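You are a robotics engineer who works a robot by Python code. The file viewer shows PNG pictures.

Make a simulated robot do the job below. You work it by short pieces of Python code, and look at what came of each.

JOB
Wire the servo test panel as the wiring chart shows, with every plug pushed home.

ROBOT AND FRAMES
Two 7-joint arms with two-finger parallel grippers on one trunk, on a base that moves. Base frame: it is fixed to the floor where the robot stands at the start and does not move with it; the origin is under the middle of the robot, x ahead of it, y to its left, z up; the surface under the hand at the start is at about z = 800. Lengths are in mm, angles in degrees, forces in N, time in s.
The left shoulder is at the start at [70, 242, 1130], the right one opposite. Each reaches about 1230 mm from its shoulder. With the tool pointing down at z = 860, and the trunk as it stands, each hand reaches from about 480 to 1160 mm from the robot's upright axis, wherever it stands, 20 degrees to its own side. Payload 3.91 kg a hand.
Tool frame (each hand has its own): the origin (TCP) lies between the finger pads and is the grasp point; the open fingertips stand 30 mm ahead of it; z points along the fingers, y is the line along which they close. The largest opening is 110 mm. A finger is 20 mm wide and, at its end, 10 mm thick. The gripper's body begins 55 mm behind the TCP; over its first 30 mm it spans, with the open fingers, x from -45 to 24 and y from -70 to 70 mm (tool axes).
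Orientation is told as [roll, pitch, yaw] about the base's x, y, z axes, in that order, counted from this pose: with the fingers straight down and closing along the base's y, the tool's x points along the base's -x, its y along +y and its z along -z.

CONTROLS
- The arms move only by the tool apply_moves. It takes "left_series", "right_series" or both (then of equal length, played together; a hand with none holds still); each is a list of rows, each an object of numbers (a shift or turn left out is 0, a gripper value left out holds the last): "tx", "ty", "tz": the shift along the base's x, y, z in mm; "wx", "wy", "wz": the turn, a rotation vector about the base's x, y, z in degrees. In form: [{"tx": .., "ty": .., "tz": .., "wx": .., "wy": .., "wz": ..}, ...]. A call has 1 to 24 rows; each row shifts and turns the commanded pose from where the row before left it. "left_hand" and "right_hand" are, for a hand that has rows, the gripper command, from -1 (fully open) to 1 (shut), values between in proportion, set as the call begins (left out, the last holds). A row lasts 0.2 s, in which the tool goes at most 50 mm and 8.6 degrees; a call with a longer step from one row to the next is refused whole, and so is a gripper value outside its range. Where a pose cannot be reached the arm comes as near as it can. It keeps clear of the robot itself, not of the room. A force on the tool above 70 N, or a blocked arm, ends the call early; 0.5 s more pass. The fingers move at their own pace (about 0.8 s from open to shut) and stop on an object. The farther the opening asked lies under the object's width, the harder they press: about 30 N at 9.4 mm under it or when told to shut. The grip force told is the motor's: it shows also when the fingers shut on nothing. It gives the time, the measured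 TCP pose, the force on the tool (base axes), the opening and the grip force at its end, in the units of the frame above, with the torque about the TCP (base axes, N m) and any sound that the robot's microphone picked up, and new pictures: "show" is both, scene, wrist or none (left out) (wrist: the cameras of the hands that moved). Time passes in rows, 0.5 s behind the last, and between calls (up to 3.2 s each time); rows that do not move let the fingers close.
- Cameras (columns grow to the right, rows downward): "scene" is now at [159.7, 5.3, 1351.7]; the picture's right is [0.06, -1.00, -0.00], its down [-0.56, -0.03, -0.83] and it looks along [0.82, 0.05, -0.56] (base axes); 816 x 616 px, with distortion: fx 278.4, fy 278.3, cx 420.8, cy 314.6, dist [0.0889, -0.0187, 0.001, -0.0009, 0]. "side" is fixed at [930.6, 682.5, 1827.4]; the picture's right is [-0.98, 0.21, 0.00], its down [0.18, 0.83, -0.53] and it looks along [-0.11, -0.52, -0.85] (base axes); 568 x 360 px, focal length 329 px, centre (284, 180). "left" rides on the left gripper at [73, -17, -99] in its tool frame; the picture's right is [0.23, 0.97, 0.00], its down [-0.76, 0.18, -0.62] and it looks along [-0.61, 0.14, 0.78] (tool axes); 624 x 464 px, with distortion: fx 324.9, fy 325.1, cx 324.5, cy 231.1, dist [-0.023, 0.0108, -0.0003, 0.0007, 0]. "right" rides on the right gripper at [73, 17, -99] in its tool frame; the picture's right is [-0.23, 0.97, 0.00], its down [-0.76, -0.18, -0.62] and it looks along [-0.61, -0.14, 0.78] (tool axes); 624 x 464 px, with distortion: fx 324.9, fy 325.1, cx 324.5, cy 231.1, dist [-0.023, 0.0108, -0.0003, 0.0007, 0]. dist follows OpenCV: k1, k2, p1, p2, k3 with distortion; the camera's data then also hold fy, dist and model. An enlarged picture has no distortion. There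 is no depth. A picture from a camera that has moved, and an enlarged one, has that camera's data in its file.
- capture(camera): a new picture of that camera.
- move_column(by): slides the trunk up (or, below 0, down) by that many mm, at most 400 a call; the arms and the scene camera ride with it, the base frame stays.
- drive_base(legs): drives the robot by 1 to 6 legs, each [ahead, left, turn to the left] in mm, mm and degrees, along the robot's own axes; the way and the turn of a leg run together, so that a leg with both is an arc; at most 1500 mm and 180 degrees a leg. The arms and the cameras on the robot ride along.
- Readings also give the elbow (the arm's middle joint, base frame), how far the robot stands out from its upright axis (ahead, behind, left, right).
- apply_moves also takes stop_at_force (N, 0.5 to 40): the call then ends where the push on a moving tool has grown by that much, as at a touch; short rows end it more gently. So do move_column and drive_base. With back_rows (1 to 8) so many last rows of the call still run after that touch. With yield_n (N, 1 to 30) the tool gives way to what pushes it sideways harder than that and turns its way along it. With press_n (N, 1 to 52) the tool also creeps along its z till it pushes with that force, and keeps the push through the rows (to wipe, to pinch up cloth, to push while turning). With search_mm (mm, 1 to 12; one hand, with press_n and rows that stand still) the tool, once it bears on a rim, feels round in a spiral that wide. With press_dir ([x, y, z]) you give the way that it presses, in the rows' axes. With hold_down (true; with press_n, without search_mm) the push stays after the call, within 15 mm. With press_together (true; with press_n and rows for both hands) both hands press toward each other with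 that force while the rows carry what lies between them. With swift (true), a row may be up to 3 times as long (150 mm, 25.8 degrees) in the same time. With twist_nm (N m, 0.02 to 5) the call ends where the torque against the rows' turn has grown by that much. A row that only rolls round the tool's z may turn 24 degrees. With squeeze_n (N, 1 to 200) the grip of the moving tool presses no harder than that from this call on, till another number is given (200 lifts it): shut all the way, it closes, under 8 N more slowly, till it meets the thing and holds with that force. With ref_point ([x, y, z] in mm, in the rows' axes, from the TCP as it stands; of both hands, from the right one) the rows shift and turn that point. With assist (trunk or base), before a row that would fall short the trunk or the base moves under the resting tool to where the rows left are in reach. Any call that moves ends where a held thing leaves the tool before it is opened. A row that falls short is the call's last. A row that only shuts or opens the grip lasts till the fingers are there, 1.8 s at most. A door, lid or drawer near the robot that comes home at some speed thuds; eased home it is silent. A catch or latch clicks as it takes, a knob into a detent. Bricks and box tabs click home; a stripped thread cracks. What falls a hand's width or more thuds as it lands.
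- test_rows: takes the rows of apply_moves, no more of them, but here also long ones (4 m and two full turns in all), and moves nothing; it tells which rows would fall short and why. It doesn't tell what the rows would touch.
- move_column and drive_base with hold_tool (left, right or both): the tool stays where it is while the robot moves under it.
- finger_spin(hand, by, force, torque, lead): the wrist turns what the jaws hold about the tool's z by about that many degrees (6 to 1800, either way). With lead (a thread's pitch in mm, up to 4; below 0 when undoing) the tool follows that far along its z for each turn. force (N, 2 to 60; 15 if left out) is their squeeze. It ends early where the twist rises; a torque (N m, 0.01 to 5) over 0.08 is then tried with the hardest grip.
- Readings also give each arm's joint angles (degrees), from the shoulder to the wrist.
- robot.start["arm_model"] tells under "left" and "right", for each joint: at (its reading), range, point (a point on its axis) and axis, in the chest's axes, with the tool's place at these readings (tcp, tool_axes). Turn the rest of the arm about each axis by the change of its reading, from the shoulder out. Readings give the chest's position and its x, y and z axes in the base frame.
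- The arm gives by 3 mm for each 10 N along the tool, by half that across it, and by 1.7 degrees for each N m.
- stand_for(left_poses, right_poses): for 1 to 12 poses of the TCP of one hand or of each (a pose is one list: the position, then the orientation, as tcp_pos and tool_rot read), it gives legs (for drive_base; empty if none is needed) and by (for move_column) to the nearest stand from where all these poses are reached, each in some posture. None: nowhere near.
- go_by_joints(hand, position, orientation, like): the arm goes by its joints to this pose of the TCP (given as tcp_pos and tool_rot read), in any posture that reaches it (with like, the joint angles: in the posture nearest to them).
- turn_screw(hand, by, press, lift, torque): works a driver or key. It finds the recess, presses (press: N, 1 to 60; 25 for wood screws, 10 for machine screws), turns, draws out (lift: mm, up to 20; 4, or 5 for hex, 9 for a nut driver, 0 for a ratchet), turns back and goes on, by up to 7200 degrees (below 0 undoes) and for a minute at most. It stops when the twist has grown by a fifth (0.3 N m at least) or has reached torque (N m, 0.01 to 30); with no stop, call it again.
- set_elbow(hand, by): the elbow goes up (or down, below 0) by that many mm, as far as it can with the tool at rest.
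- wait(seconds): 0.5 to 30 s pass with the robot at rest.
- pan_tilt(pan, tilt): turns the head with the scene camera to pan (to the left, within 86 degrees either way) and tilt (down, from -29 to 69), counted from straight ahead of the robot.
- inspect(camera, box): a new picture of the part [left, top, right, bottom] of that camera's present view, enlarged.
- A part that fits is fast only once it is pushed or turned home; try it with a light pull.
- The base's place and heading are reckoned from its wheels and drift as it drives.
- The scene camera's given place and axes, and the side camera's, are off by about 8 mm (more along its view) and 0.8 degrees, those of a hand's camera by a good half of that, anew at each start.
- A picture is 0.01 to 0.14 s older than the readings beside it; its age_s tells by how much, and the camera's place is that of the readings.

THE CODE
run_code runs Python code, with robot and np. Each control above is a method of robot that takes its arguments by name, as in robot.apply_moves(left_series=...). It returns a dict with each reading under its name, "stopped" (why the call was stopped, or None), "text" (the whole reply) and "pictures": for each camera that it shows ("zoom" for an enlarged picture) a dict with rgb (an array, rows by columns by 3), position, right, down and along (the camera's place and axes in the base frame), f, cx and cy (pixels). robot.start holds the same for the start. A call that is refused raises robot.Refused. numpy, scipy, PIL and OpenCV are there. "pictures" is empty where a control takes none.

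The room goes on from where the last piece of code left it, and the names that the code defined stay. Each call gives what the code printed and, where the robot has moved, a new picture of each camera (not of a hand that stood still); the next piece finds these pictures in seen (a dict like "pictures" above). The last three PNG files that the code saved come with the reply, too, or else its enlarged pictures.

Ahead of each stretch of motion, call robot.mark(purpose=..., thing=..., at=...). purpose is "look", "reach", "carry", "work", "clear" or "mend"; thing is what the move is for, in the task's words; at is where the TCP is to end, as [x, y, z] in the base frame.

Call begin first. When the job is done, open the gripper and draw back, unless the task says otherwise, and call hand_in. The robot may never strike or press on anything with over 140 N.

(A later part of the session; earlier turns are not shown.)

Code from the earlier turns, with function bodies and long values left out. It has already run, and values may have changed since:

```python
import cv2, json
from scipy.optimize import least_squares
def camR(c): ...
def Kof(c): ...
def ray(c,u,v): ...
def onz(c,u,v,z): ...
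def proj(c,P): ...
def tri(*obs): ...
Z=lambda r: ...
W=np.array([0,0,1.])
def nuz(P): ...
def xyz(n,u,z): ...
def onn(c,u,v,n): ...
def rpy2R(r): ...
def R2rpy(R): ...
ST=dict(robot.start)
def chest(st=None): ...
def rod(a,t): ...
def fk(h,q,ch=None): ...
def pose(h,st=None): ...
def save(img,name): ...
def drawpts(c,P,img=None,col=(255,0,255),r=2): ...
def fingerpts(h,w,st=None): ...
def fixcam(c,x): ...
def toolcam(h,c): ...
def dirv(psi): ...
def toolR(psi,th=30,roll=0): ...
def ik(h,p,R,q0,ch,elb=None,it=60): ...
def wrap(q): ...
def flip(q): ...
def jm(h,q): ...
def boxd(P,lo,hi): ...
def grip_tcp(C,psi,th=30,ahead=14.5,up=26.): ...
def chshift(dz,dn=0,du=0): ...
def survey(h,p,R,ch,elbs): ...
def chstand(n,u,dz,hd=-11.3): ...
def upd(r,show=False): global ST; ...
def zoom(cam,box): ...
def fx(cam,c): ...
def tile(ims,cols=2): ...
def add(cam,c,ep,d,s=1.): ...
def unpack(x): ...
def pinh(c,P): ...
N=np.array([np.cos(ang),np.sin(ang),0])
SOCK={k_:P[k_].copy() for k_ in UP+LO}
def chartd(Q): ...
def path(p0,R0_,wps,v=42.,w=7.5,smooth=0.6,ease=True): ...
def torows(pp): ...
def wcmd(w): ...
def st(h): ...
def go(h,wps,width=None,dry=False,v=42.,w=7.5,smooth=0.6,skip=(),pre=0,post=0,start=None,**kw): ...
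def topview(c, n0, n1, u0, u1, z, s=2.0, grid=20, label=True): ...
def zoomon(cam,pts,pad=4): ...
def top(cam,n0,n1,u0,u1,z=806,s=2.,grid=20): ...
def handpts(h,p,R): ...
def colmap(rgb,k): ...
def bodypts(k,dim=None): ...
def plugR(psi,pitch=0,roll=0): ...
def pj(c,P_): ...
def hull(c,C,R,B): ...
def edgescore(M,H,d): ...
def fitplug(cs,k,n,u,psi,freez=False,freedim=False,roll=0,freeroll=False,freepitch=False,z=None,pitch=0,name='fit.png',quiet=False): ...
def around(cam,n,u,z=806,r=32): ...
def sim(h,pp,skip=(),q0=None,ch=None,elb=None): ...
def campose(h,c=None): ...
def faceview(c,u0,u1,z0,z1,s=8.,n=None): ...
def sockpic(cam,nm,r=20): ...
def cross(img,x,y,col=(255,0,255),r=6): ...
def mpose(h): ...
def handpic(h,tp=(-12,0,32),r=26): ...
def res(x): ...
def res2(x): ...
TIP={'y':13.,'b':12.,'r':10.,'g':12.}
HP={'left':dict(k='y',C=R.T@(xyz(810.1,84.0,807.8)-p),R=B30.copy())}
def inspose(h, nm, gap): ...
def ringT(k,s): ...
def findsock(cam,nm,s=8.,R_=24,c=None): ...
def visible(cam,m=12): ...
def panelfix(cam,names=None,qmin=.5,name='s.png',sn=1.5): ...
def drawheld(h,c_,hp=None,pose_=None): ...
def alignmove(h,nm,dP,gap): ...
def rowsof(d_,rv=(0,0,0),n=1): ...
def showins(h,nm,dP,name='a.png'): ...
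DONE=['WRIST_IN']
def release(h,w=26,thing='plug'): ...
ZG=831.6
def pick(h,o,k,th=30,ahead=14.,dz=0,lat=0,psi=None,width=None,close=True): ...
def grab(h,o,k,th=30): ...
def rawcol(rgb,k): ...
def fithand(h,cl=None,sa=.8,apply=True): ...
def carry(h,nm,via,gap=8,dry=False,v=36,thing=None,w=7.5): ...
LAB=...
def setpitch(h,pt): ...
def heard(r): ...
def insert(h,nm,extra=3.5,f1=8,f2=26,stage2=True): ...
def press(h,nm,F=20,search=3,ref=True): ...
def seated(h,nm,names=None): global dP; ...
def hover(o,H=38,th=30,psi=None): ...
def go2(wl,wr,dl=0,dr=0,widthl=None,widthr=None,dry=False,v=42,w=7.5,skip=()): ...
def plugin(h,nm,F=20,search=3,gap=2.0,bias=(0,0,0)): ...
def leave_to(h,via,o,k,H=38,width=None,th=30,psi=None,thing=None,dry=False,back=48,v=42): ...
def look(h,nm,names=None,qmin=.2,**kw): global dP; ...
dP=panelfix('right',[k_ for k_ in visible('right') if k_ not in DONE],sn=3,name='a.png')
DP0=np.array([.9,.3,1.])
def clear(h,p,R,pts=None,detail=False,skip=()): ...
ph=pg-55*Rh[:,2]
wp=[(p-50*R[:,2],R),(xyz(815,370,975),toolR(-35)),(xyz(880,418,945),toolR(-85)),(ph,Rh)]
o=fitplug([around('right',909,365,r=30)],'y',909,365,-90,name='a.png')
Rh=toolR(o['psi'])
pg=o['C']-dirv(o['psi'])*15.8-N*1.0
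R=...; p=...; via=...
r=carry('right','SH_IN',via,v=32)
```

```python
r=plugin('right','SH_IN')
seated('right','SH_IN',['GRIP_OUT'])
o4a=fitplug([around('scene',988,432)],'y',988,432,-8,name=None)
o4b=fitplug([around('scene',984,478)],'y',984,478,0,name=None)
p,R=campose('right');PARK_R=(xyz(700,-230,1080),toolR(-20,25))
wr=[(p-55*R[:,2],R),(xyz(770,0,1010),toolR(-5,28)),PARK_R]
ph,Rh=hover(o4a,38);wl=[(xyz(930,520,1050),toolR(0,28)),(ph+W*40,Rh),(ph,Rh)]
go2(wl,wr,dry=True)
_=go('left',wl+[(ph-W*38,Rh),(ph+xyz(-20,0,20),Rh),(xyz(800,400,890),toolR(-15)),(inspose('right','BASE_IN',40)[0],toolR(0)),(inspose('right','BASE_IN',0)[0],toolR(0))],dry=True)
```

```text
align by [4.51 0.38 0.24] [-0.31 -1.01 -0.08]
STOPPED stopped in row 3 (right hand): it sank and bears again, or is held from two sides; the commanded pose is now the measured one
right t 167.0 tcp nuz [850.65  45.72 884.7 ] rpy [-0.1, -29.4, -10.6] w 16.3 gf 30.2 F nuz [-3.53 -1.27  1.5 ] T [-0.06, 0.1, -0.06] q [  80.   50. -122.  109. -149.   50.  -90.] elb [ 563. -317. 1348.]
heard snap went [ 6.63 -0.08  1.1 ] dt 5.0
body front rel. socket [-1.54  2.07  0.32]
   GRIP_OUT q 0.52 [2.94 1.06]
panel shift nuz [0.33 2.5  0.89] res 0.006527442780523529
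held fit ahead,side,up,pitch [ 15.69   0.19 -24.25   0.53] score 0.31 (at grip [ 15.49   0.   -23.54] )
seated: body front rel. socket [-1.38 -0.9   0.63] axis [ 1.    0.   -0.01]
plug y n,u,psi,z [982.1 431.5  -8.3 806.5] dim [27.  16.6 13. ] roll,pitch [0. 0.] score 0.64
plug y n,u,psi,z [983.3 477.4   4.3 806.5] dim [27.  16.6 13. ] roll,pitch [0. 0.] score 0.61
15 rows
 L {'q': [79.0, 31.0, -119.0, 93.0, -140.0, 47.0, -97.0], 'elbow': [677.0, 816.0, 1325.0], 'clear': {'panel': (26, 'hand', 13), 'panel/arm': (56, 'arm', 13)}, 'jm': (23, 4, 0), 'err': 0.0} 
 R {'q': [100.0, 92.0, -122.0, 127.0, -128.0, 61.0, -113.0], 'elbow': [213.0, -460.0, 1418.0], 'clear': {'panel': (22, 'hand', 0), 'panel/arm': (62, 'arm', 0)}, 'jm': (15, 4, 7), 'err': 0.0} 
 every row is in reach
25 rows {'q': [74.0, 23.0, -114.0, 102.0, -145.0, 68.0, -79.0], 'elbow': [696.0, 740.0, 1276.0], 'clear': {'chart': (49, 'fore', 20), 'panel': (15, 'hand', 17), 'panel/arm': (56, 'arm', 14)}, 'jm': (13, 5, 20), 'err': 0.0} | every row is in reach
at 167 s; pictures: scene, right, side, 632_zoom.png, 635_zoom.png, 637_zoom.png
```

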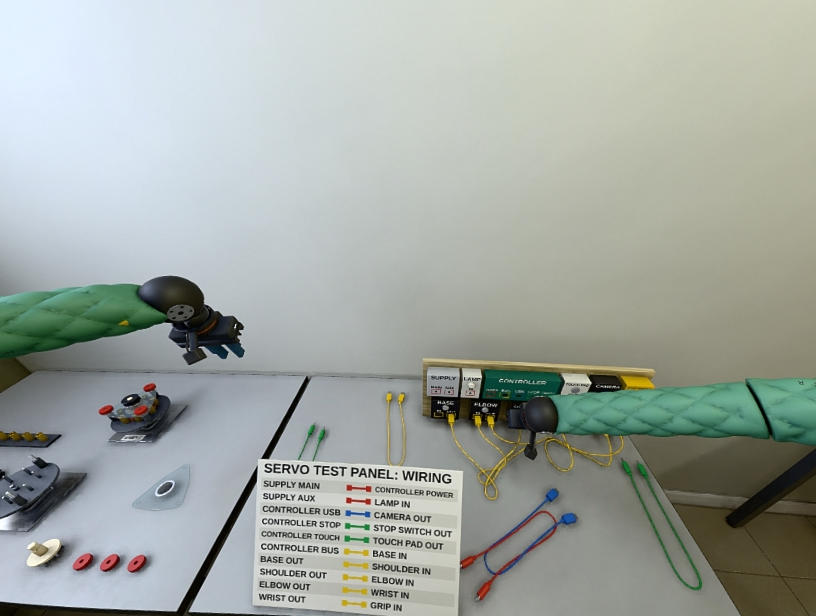

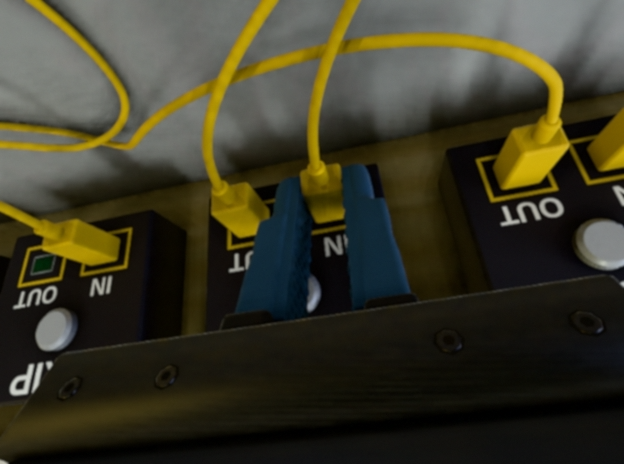

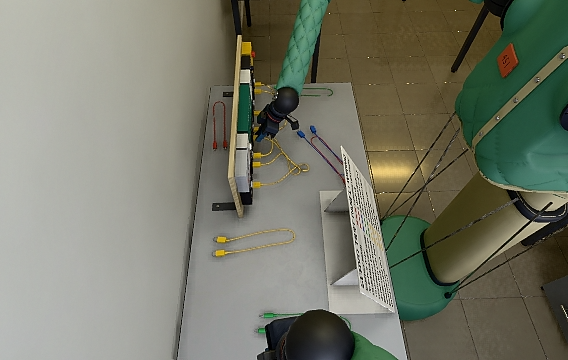

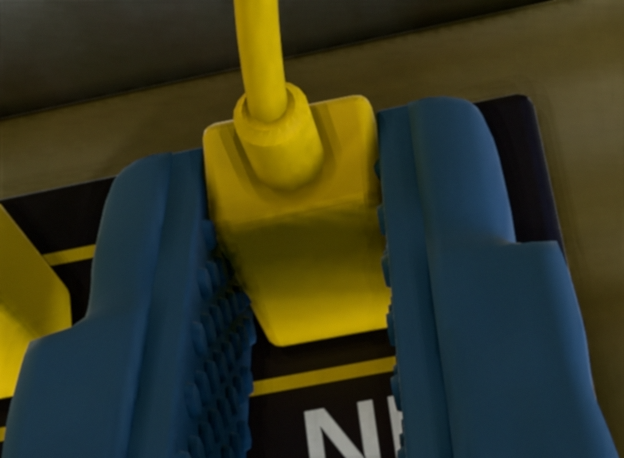

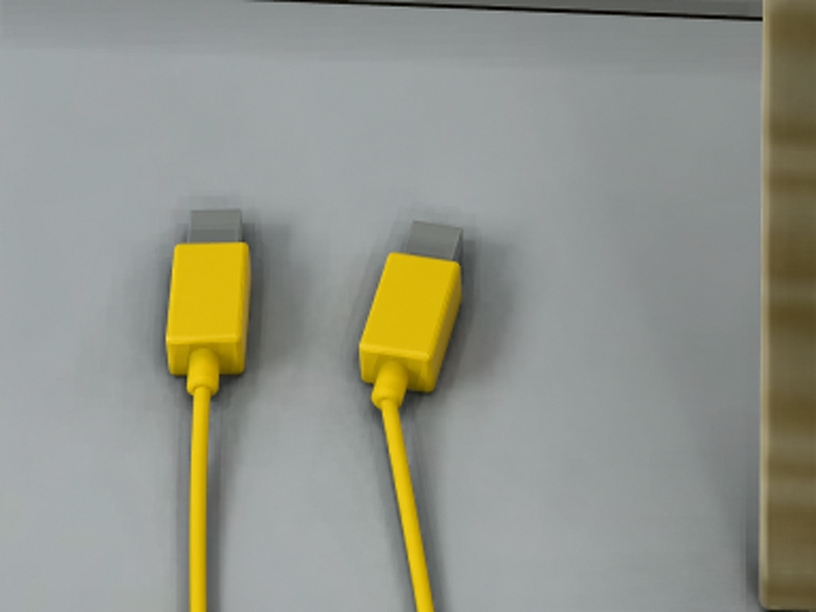

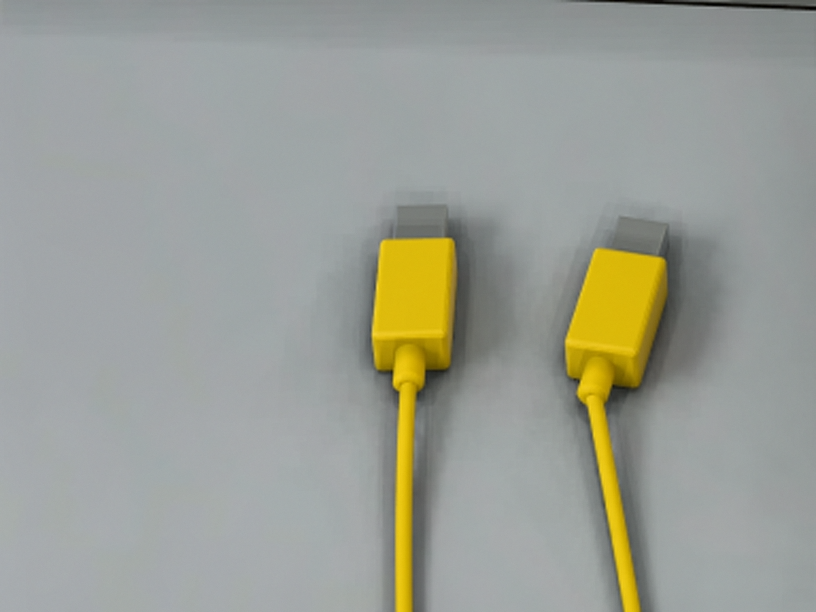

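```python
release('right',w=26,thing='yellow lead plug in SHOULDER IN')
robot.mark(purpose='reach',thing='fifth yellow lead plug',at=(ph-W*38).tolist())
r=go2(wl,wr,widthl=30)
o=fitplug([around('left',o4a['n'],o4a['u'],r=26)],'y',o4a['n'],o4a['u'],o4a['psi'],name='a.png')
```

```text
left t 173.1 tcp nuz [969.73 432.81 870.1 ] rpy [-0.2, -30.3, -18.7] w 30.1 gf 0.0 F nuz [-0.12 -1.55  0.2 ] T [-0.01, -0.01, 0.01] q [  79.   32. -118.   92. -140.   46.  -97.] elb [ 674.  817. 1322.]
right t 173.1 tcp nuz [ 703.68 -229.49 1080.8 ] rpy [0.3, -25.2, -30.9] w 25.8 gf 0.0 F nuz [ 0.26  0.25 -0.2 ] T [0.0, -0.03, -0.02] q [  92.   91. -114.  127. -129.   60. -111.] elb [ 222. -463. 1417.]
plug y n,u,psi,z [980.9 432.5  -8.2 806.5] dim [27.  16.6 13. ] roll,pitch [0. 0.] score 0.5
at 173 s; pictures: scene, right, left, side, a.png
```

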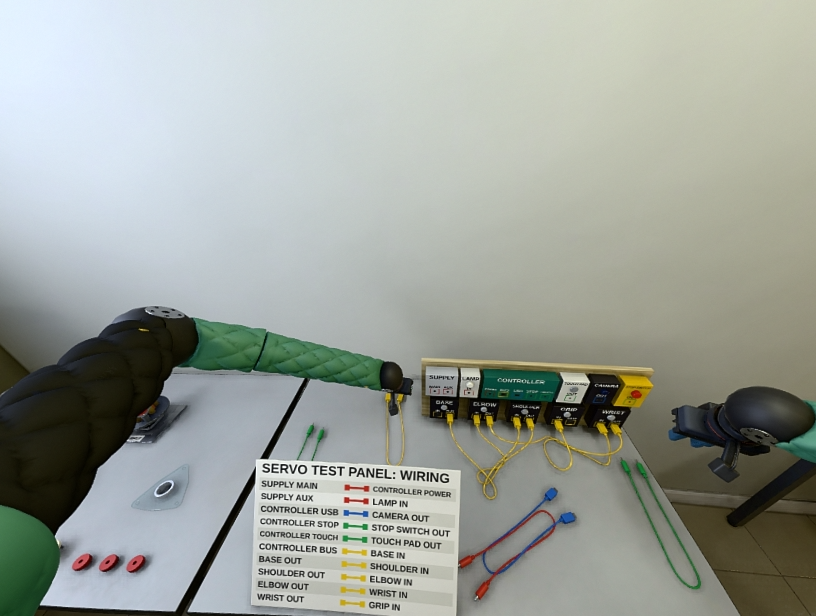

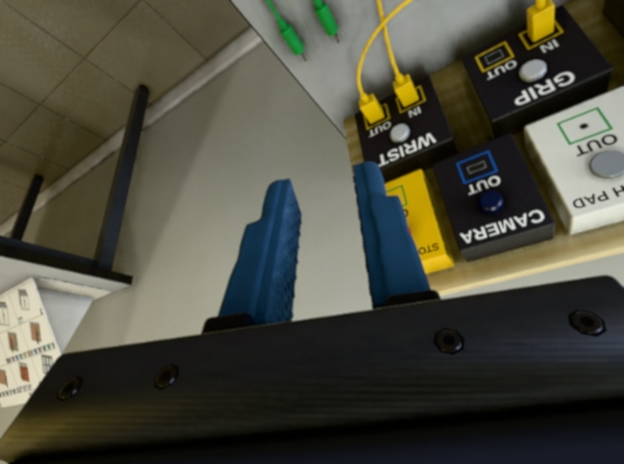

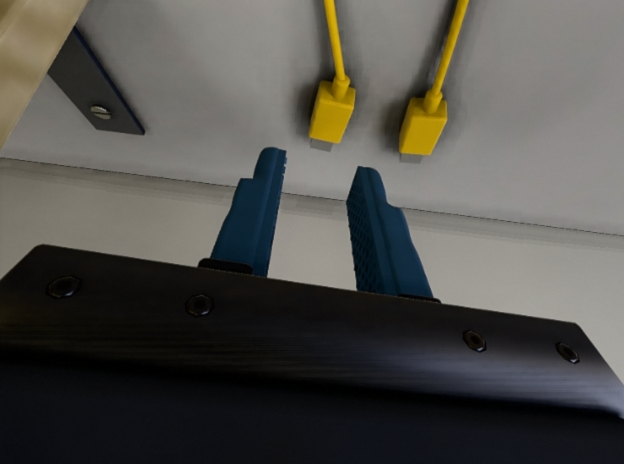

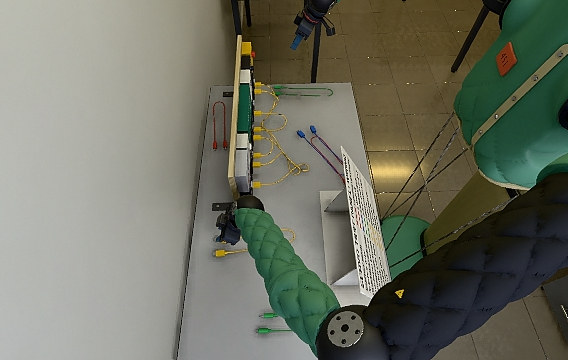

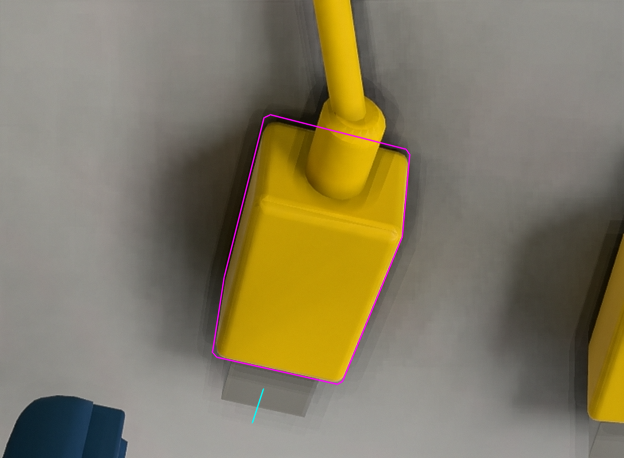

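```python
pick('left',o,'y',ahead=15.)
p,R=campose('left')
via=[(p+xyz(-12,2,45),R),(xyz(825,438,915),toolR(-8)),(xyz(790,330,900),toolR(-3))]
_=carry('left','BASE_IN',via,dry=True)
if 14<ST['left_width']<18:
    r=carry('left','BASE_IN',via)
    d_,rv=look('left','BASE_IN')
```

```text
left t 174.1 tcp nuz [965.14 434.5  833.3 ] rpy [-0.2, -30.2, -18.7] w 30.1 gf 0.1 F nuz [ 0.53 -0.1  -0.7 ] T [0.0, 0.02, -0.05] q [  76.   31. -118.   89. -143.   45.  -96.] elb [ 669.  810. 1300.]
left t 174.9 tcp nuz [965.09 434.18 833.2 ] rpy [0.4, -30.0, -18.9] w 15.9 gf 29.7 F nuz [-0.17  0.37 -0.6 ] T [-0.01, -0.01, 0.01] q [  76.   31. -118.   89. -142.   45.  -96.] elb [ 670.  804. 1298.]
in hand (ahead, side, up) [ 16.25   0.   -25.91]
12 rows {'q': [73.0, 24.0, -114.0, 105.0, -147.0, 69.0, -77.0], 'elbow': [693.0, 743.0, 1276.0], 'clear': {'chart': (42, 'fore', 8), 'panel': (23, 'hand', 2), 'panel/arm': (58, 'arm', 0)}, 'jm': (14, 5, 7), 'err': 0.0} | every row is in reach
left t 177.8 tcp nuz [831.95 295.66 885.8 ] rpy [-0.1, -30.2, -10.8] w 15.8 gf 30.2 F nuz [-0.18  1.49 -0.7 ] T [0.01, 0.0, -0.05] q [  74.   24. -114.  104. -148.   69.  -77.] elb [ 689.  747. 1274.]
held fit ahead,side,up,pitch [ 16.61  -0.46 -25.23  -1.84] score 0.23 (at grip [ 16.25   0.   -25.91] )
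   BASE_IN q 0.26 [1.56 3.61]
panel shift [0.95 1.64 3.14]
align by [ 2.94  0.08 -1.18] [ 0.05 -1.7   0.25]
at 178 s; pictures: scene, left, side, s.png, a.png
```

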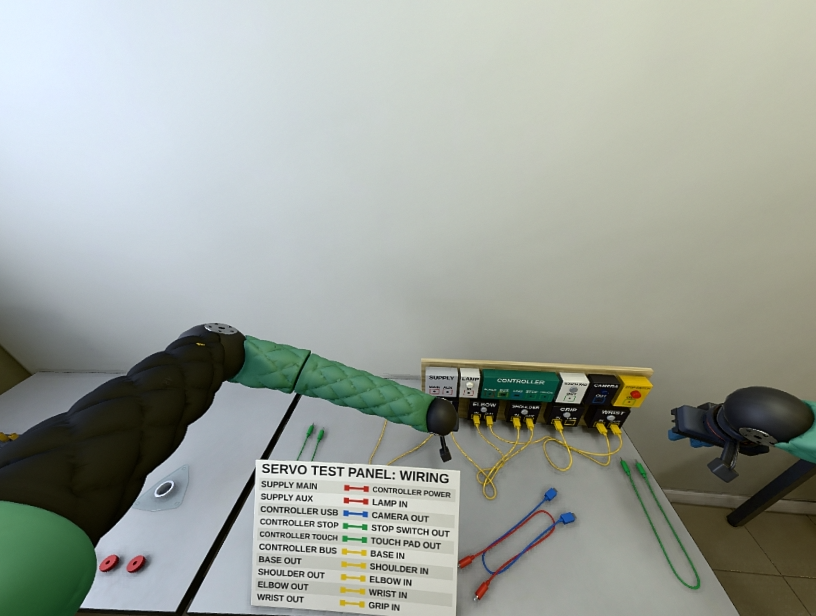

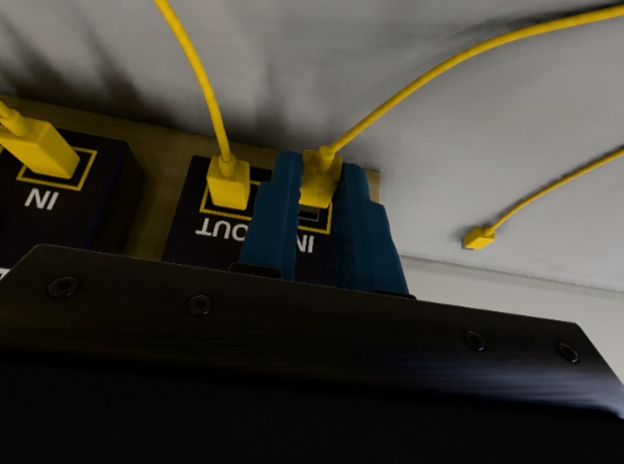

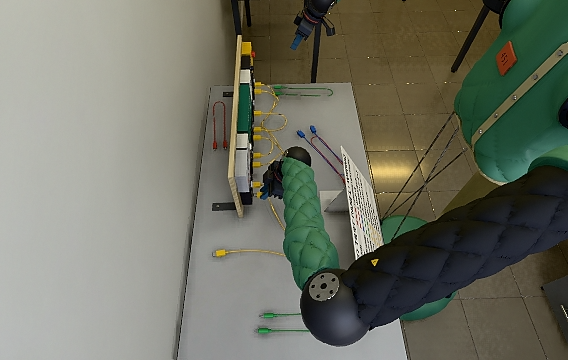

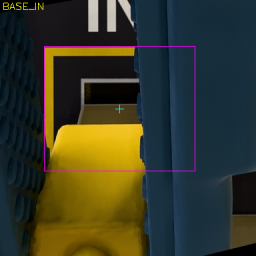

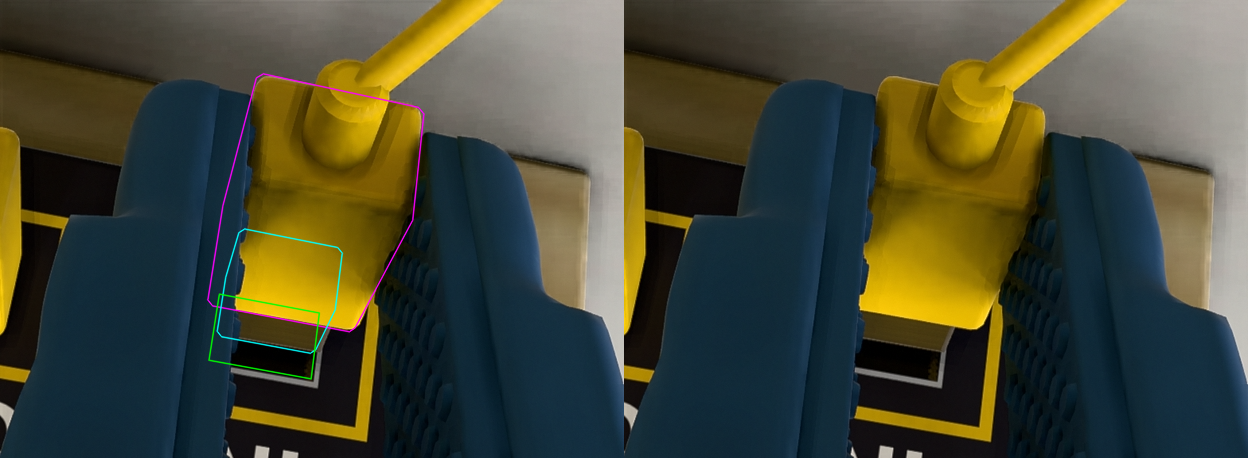

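```python
def look(h,nm,names=None,qmin=.2,gap=8,**kw):
    global dP
    k=HP[h]['k'];tg=TGT.get(h);pc=campose(h)[0];e=nuz(pc-(pc+pose(h)[0]+(tg if tg is not None else pose(h)[0]))/3);pr=DP0+e;print('reading offset',e)
    fithand(h,**kw);names=names or [k_ for k_ in visible(h) if k_ not in DONE]
    fs=[f_ for f_ in (findsock(h,k_) for k_ in names) if f_]
    for f_ in fs: print('  ',f_['nm'],'q %.2f'%f_['q'],f_['d'][1:])
    if fs: save(np.hstack([cv2.resize(f_['im'],(256,256),interpolation=cv2.INTER_AREA) for f_ in fs]),'s.png')
    fs=[f_ for f_ in fs if f_['q']>(qmin if f_['nm']==nm else .45) and np.abs(f_['d']).max()<6]
    def res(x):
        r=[]
        for f_ in fs:
            o_=f_['c']['position'];d_=f_['X']-o_;d_/=np.linalg.norm(d_);e=SOCK[f_['nm']]+xyz(*x)-o_
            r+=list((e-d_*(e@d_))/(.15+.002*np.linalg.norm(SOCK[f_['nm']]-SOCK[nm])))
        return np.r_[r,(x[0]-pr[0])/.7,(x[1:]-pr[1:])/1.5]
    dP=least_squares(res,pr).x;print('panel shift',dP)
    out=alignmove(h,nm,dP,TIP[k]+2);showins(h,nm,dP);return out
TGT={}
def carry(h,nm,via,gap=9,dry=False,v=36,thing=None,w=7.5):
    k=HP[h]['k'];pi_,Ri=inspose(h,nm,TIP[k]+gap);pi_=pi_+xyz(*DP0)
    wp=via+[(pi_-N*18+W*2,Ri),(pi_,Ri)]
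    if dry: return go(h,wp,dry=True,v=v,w=w)
    robot.mark(purpose='carry',thing=thing or {'y':'yellow','r':'red','g':'green','b':'blue'}[k]+' lead plug to '+LAB[nm],at=inspose(h,nm,0)[0].tolist());TGT[h]=pi_
    return go(h,wp,v=v,w=w,start=mpose(h))
d_,rv=look('left','BASE_IN');setpitch('left',-.8)
r=plugin('left','BASE_IN',gap=2.5)
o4b=fitplug([around('side',984,478)],'y',984,478,4,name='b.png')
```

```text
reading offset [0.51 0.95 0.08]
held fit ahead,side,up,pitch [ 16.65  -0.46 -25.26  -1.83] score 0.23 (at grip [ 16.25   0.   -25.91] )
   BASE_IN q 0.26 [1.56 3.61]
panel shift [1.58 1.7  2.82]
align by [ 3.54  0.13 -1.47] [ 0.05 -1.69  0.25]
align by [ 3.49  0.13 -0.92] [ 0.06 -0.66  0.25]
STOPPED stopped in row 3 (left hand): it sank and bears again, or is held from two sides; the commanded pose is now the measured one
left t 182.9 tcp nuz [847.78 295.88 886.6 ] rpy [0.0, -29.5, -10.7] w 15.8 gf 29.9 F nuz [-7.4   0.95  1.8 ] T [0.06, 0.12, -0.03] q [  74.   24. -114.  102. -146.   67.  -79.] elb [ 695.  746. 1279.]
heard snap went [6.98 0.19 1.  ] dt 4.2
body front rel. socket [-4.43  0.07  1.47]
plug y n,u,psi,z [980.2 478.4   7.7 806.5] dim [27.  16.6 13. ] roll,pitch [0. 0.] score 0.61
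at 183 s; pictures: scene, left, side, s.png, a.png, b.png
```

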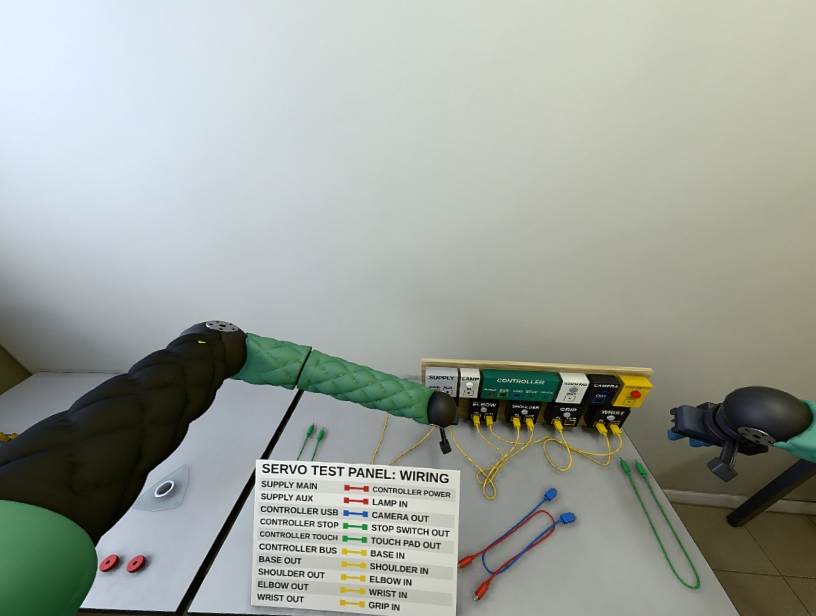

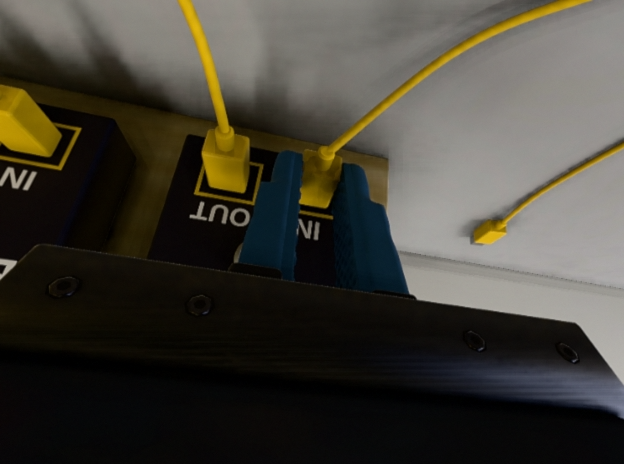

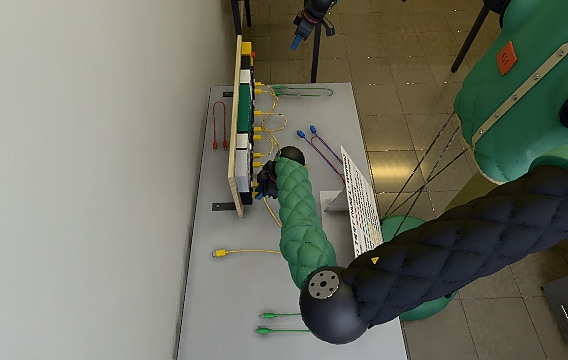

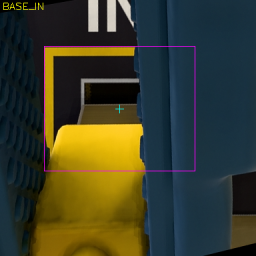

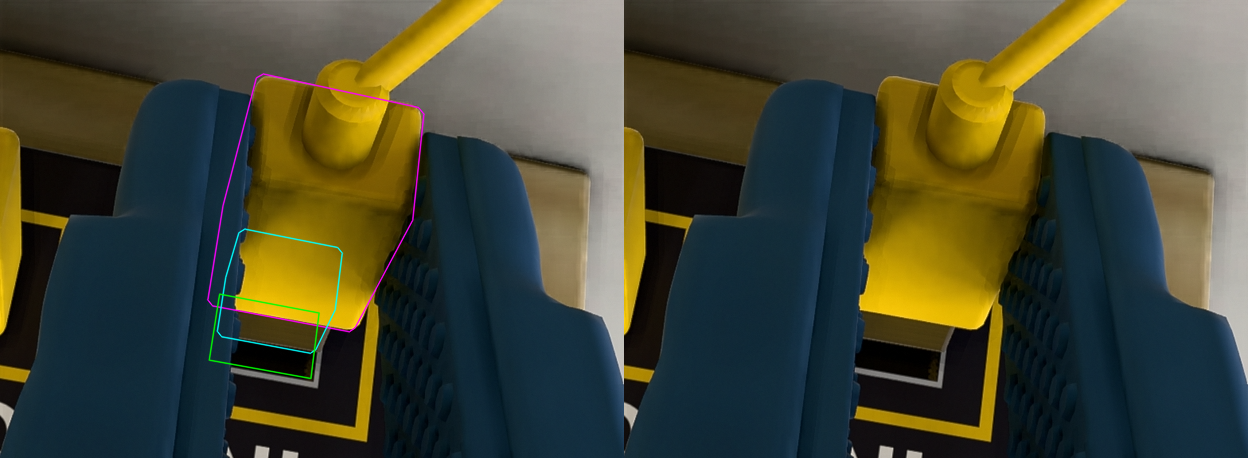

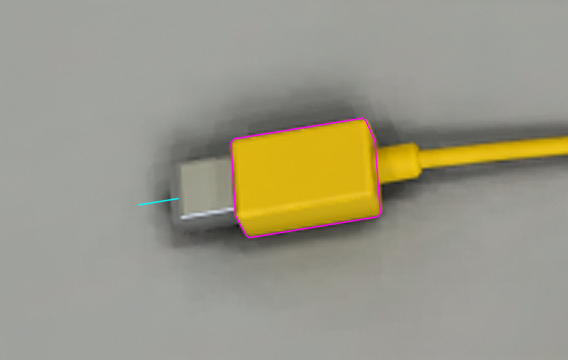

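```python
f_=findsock('left','BASE_IN');print(f_['q'],f_['d'])
cl=handpic('left',(-8,0,36),24)
sd=zoomon('side',[SOCK['BASE_IN']+xyz(a_,b_,0) for a_ in(-40,10) for b_ in(-60,25)])
save(tile([cl['rgb'],sd['rgb']]),'a.png')
```

```text
0.10390285402536392 [-0.    5.87  2.57]
tile cell 624 458
at 183 s; pictures: a.png
```

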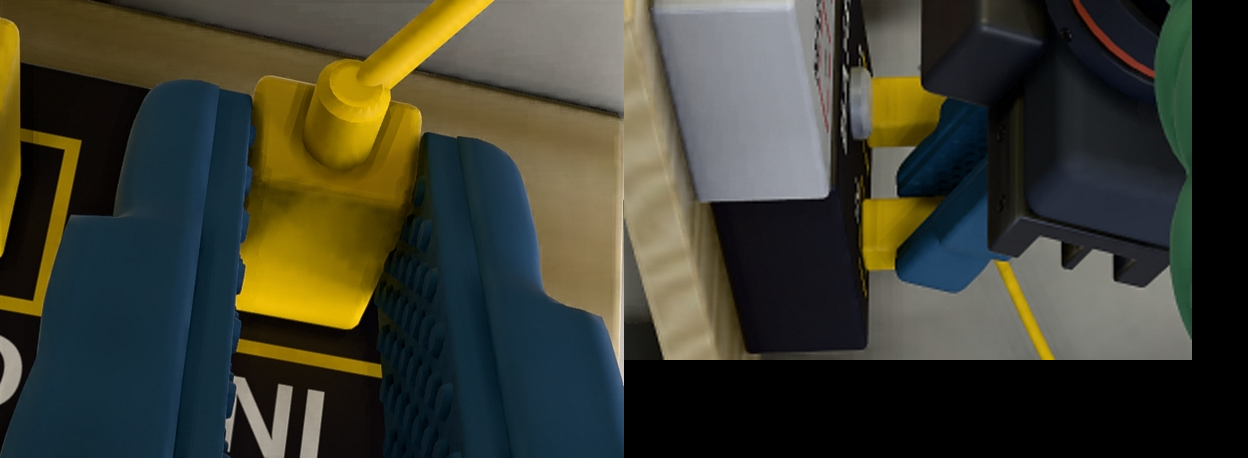

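```python
release('left',w=28,thing='yellow lead plug in BASE IN')
via=[(xyz(815,440,950),toolR(3)),(xyz(900,472,930),toolR(7))]
_=leave_to('left',via,o4b,'y',dry=True)
r=leave_to('left',via,o4b,'y',thing='fifth yellow lead second plug')
o=fitplug([around('left',o4b['n'],o4b['u'],r=26)],'y',o4b['n'],o4b['u'],o4b['psi'],name='a.png')
```

```text
11 rows {'q': [76.0, 35.0, -114.0, 93.0, -141.0, 56.0, -86.0], 'elbow': [657.0, 835.0, 1308.0], 'clear': {'panel': (27, 'hand', 0), 'panel/arm': (67, 'arm', 0)}, 'jm': (18, 5, 4), 'err': 0.0} | every row is in reach
left t 187.4 tcp nuz [966.4  476.04 867.6 ] rpy [0.0, -30.7, -2.8] w 27.9 gf 0.0 F nuz [ 0.57 -0.3   0.  ] T [-0.01, 0.01, -0.01] q [  75.   34. -114.   92. -143.   55.  -86.] elb [ 657.  839. 1304.]
plug y n,u,psi,z [982.6 478.1   7.4 806.5] dim [27.  16.6 13. ] roll,pitch [0. 0.] score 0.55
at 187 s; pictures: scene, left, side, a.png
```

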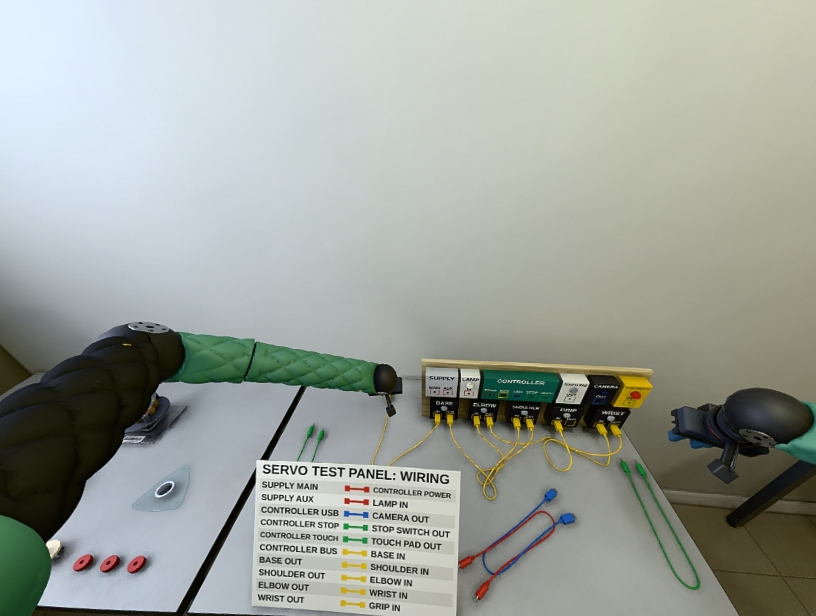

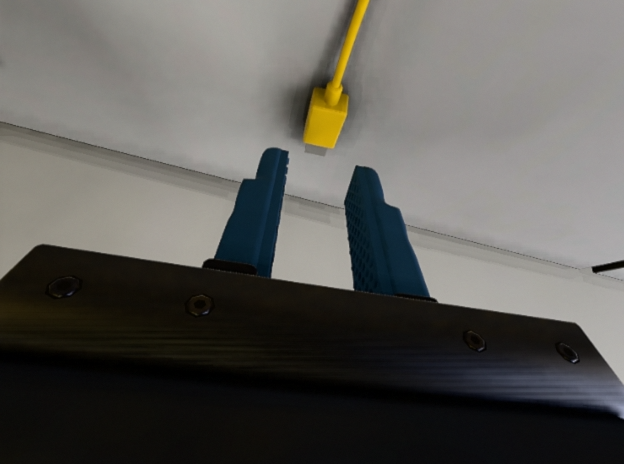

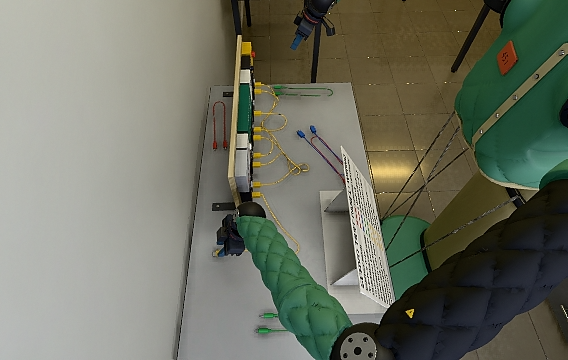

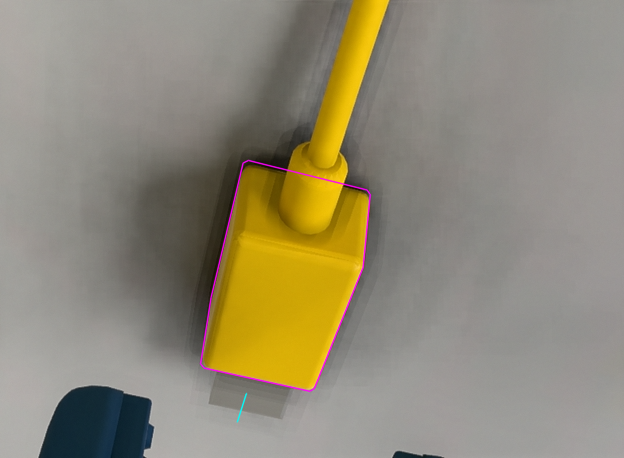

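```python
pick('left',o,'y',ahead=14.,dz=-.5)
p,R=campose('left')
via=[(p+xyz(-15,0,50),R),(xyz(815,450,965),toolR(0)),(xyz(795,130,1000),toolR(0))]
_=carry('left','BUS',via,dry=True)
if 14<ST['left_width']<18:
    r=carry('left','BUS',via)
    d_,rv=look('left','BUS')
```

```text
left t 188.5 tcp nuz [969.6  474.71 833.  ] rpy [-0.3, -30.0, -2.7] w 27.9 gf 0.1 F nuz [-0.31  0.04 -0.5 ] T [0.0, 0.0, 0.02] q [  73.   33. -114.   89. -143.   53.  -86.] elb [ 656.  825. 1280.]
left t 189.2 tcp nuz [969.58 474.81 832.7 ] rpy [-0.4, -29.9, -2.7] w 15.8 gf 30.4 F nuz [ 0.36  0.78 -0.1 ] T [-0.02, -0.04, 0.03] q [  73.   33. -114.   89. -143.   53.  -86.] elb [ 656.  825. 1280.]
in hand (ahead, side, up) [ 12.86   0.   -25.4 ]
18 rows {'q': [78.0, 6.0, -106.0, 97.0, -135.0, 79.0, -78.0], 'elbow': [735.0, 580.0, 1306.0], 'clear': {'chart': (51, 'cam', 11), 'panel': (38, 'hand', 17)}, 'jm': (19, 5, 5), 'err': 0.0} | every row is in reach
left t 193.4 tcp nuz [833.18  99.83 992.6 ] rpy [-0.1, -30.2, -10.6] w 15.8 gf 30.6 F nuz [0.44 0.9  0.3 ] T [0.03, -0.02, 0.01] q [  78.    7. -106.   97. -136.   79.  -78.] elb [ 735.  588. 1306.]
reading offset [ 0.46  0.   -0.67]
held fit ahead,side,up,pitch [ 13.26  -0.22 -25.43  -1.35] score 0.34 (at grip [ 12.86   0.   -25.4 ] )
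   AUX q 0.71 [-1.2   1.14]
   LAMP q 0.71 [-0.35  1.22]
   POWER q 0.45 [0.57 1.4 ]
   BUS q 0.32 [0.98 1.18]
   USB q 0.83 [1.78 1.4 ]
   STOP q 0.58 [2.02 1.44]
   TOUCH q 0.58 [2.4 1.5]
panel shift [1.96 1.23 0.34]
align by [6.35 1.58 0.31] [ 0.03 -1.31 -0.  ]
at 193 s; pictures: scene, left, side, s.png, a.png
```

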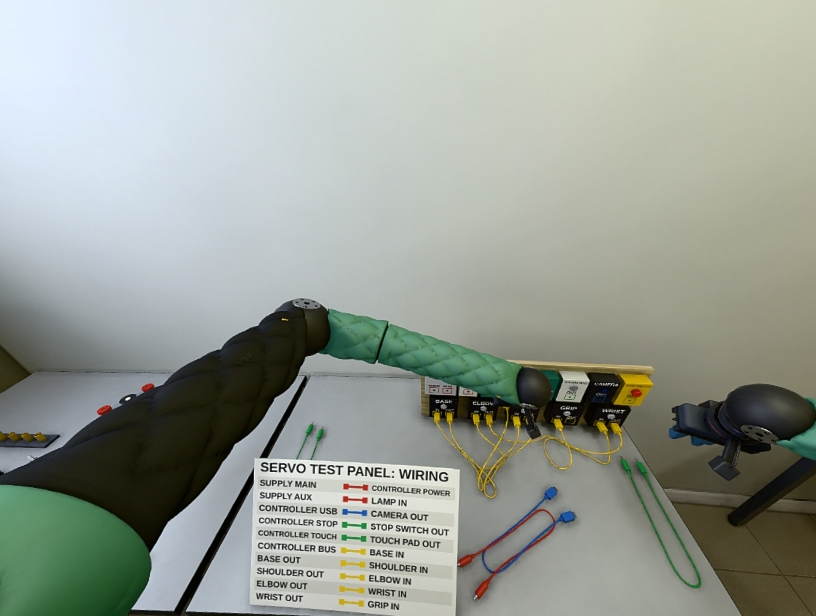

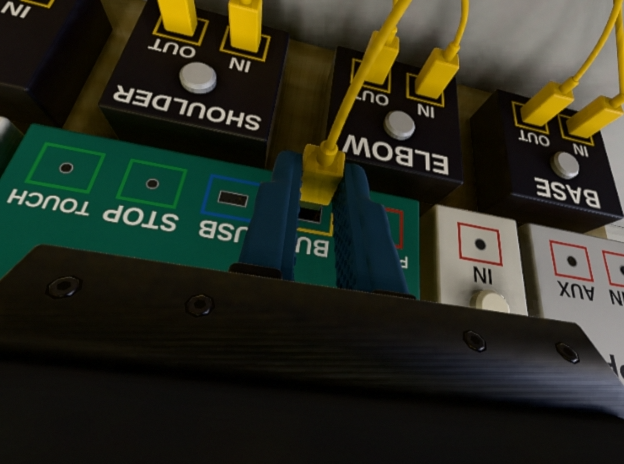

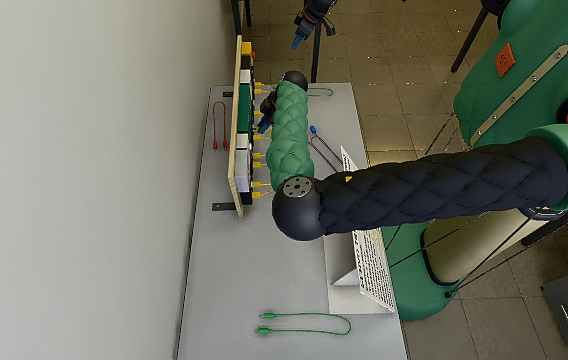

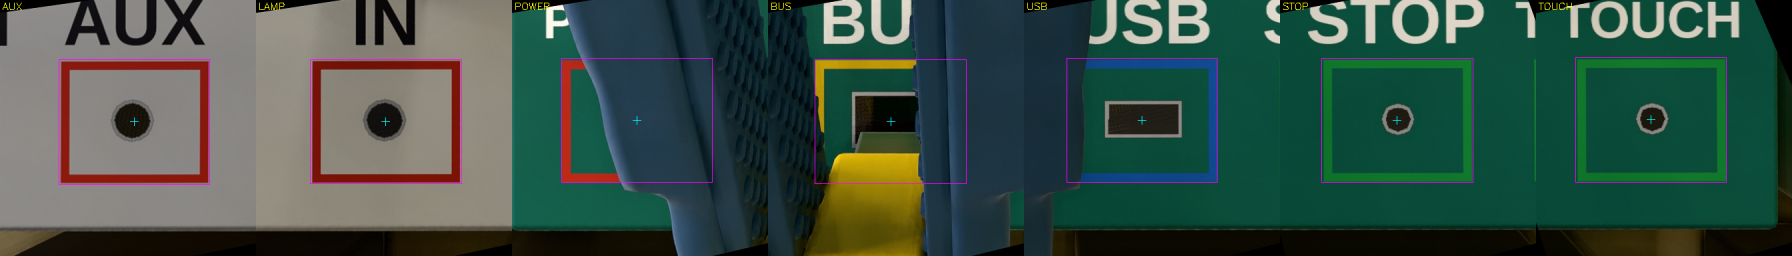

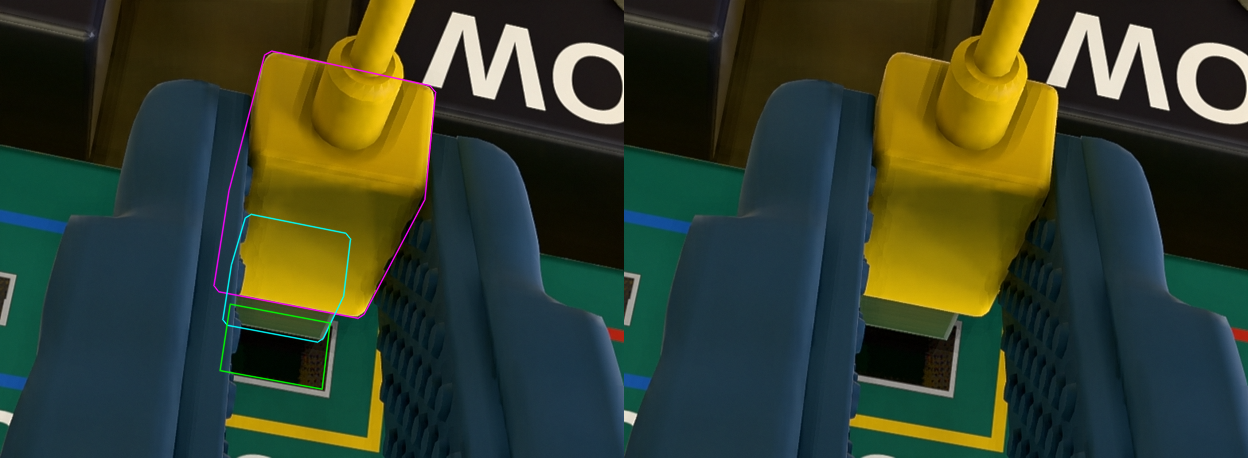

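```python
setpitch('left',-.6)
r=plugin('left','BUS',gap=3)
seated('left','BUS')
og=fitplug([around('side',843,711,r=30)],'g',843,711,0,freedim=True,name=None)
og2=fitplug([around('side',828,671,r=30)],'g',828,671,0,freedim=True,name=None)
og3=fitplug([around('scene',785,-245,r=30)],'g',785,-245,0,freedim=True,name=None)
ob=fitplug([around('side',692,-10,r=30)],'b',692,-10,-50,freedim=True,name=None)
ob2=fitplug([around('scene',641,-32,r=30)],'b',641,-32,-67,freedim=True,name=None)
orr=fitplug([around('scene',498,199,r=30)],'r',498,199,133,freedim=True,name=None)
save(tile([cv2.resize(x['ims'][0],(568,400)) for x in (og,og2,og3,ob,ob2,orr)],3),'a.png')
```

```text
align by [5.69 1.58 0.67] [ 0.03 -0.56 -0.  ]
STOPPED stopped in row 3 (left hand): it sank and bears again, or is held from two sides; the commanded pose is now the measured one
left t 198.3 tcp nuz [852.52 101.42 995.8 ] rpy [0.3, -29.4, -10.8] w 15.8 gf 30.6 F nuz [-4.62  0.76  3.  ] T [0.03, 0.04, 0.01] q [  78.    7. -106.   95. -134.   78.  -80.] elb [ 736.  586. 1311.]
heard snap went [ 9.25 -0.5   0.8 ] dt 3.9
body front rel. socket [-3.1  -1.74  2.15]
   LAMP q 0.72 [-1.66  1.88]
   POWER q 0.76 [-0.77  2.01]
   USB q 1.02 [0.07 2.06]
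   STOP q 0.59 [0.37 2.14]
panel shift nuz [ 1.49 -0.27  1.16] res 0.13938906483335245
held fit ahead,side,up,pitch [ 13.25  -0.21 -25.39  -0.92] score 0.36 (at grip [ 12.86   0.   -25.4 ] )
seated: body front rel. socket [-2.64 -0.22  1.48] axis [ 1.   -0.   -0.03]
plug g n,u,psi,z [842.7 712.   -1.2 806.5] dim [27.7 12.9 13.1] roll,pitch [0. 0.] score 0.64
plug g n,u,psi,z [827.2 672.    1.1 806.5] dim [27.9 12.8 13.5] roll,pitch [0. 0.] score 0.64
plug g n,u,psi,z [ 786.  -244.4   -4.4  806.5] dim [27.9 13.2 12.2] roll,pitch [0. 0.] score 0.64
plug b n,u,psi,z [687.2   4.  -84.7 805. ] dim [23.4 18.  -2.5] roll,pitch [0. 0.] score 0.12
plug b n,u,psi,z [644.3 -32.4 -72.7 805. ] dim [27.3 16.4 12.9] roll,pitch [0. 0.] score 0.61
plug r n,u,psi,z [499.9 199.7 131.1 806.5] dim [28.1 12.8 13.6] roll,pitch [0. 0.] score 0.6
tile cell 568 400
at 198 s; pictures: scene, left, side, a.png
```

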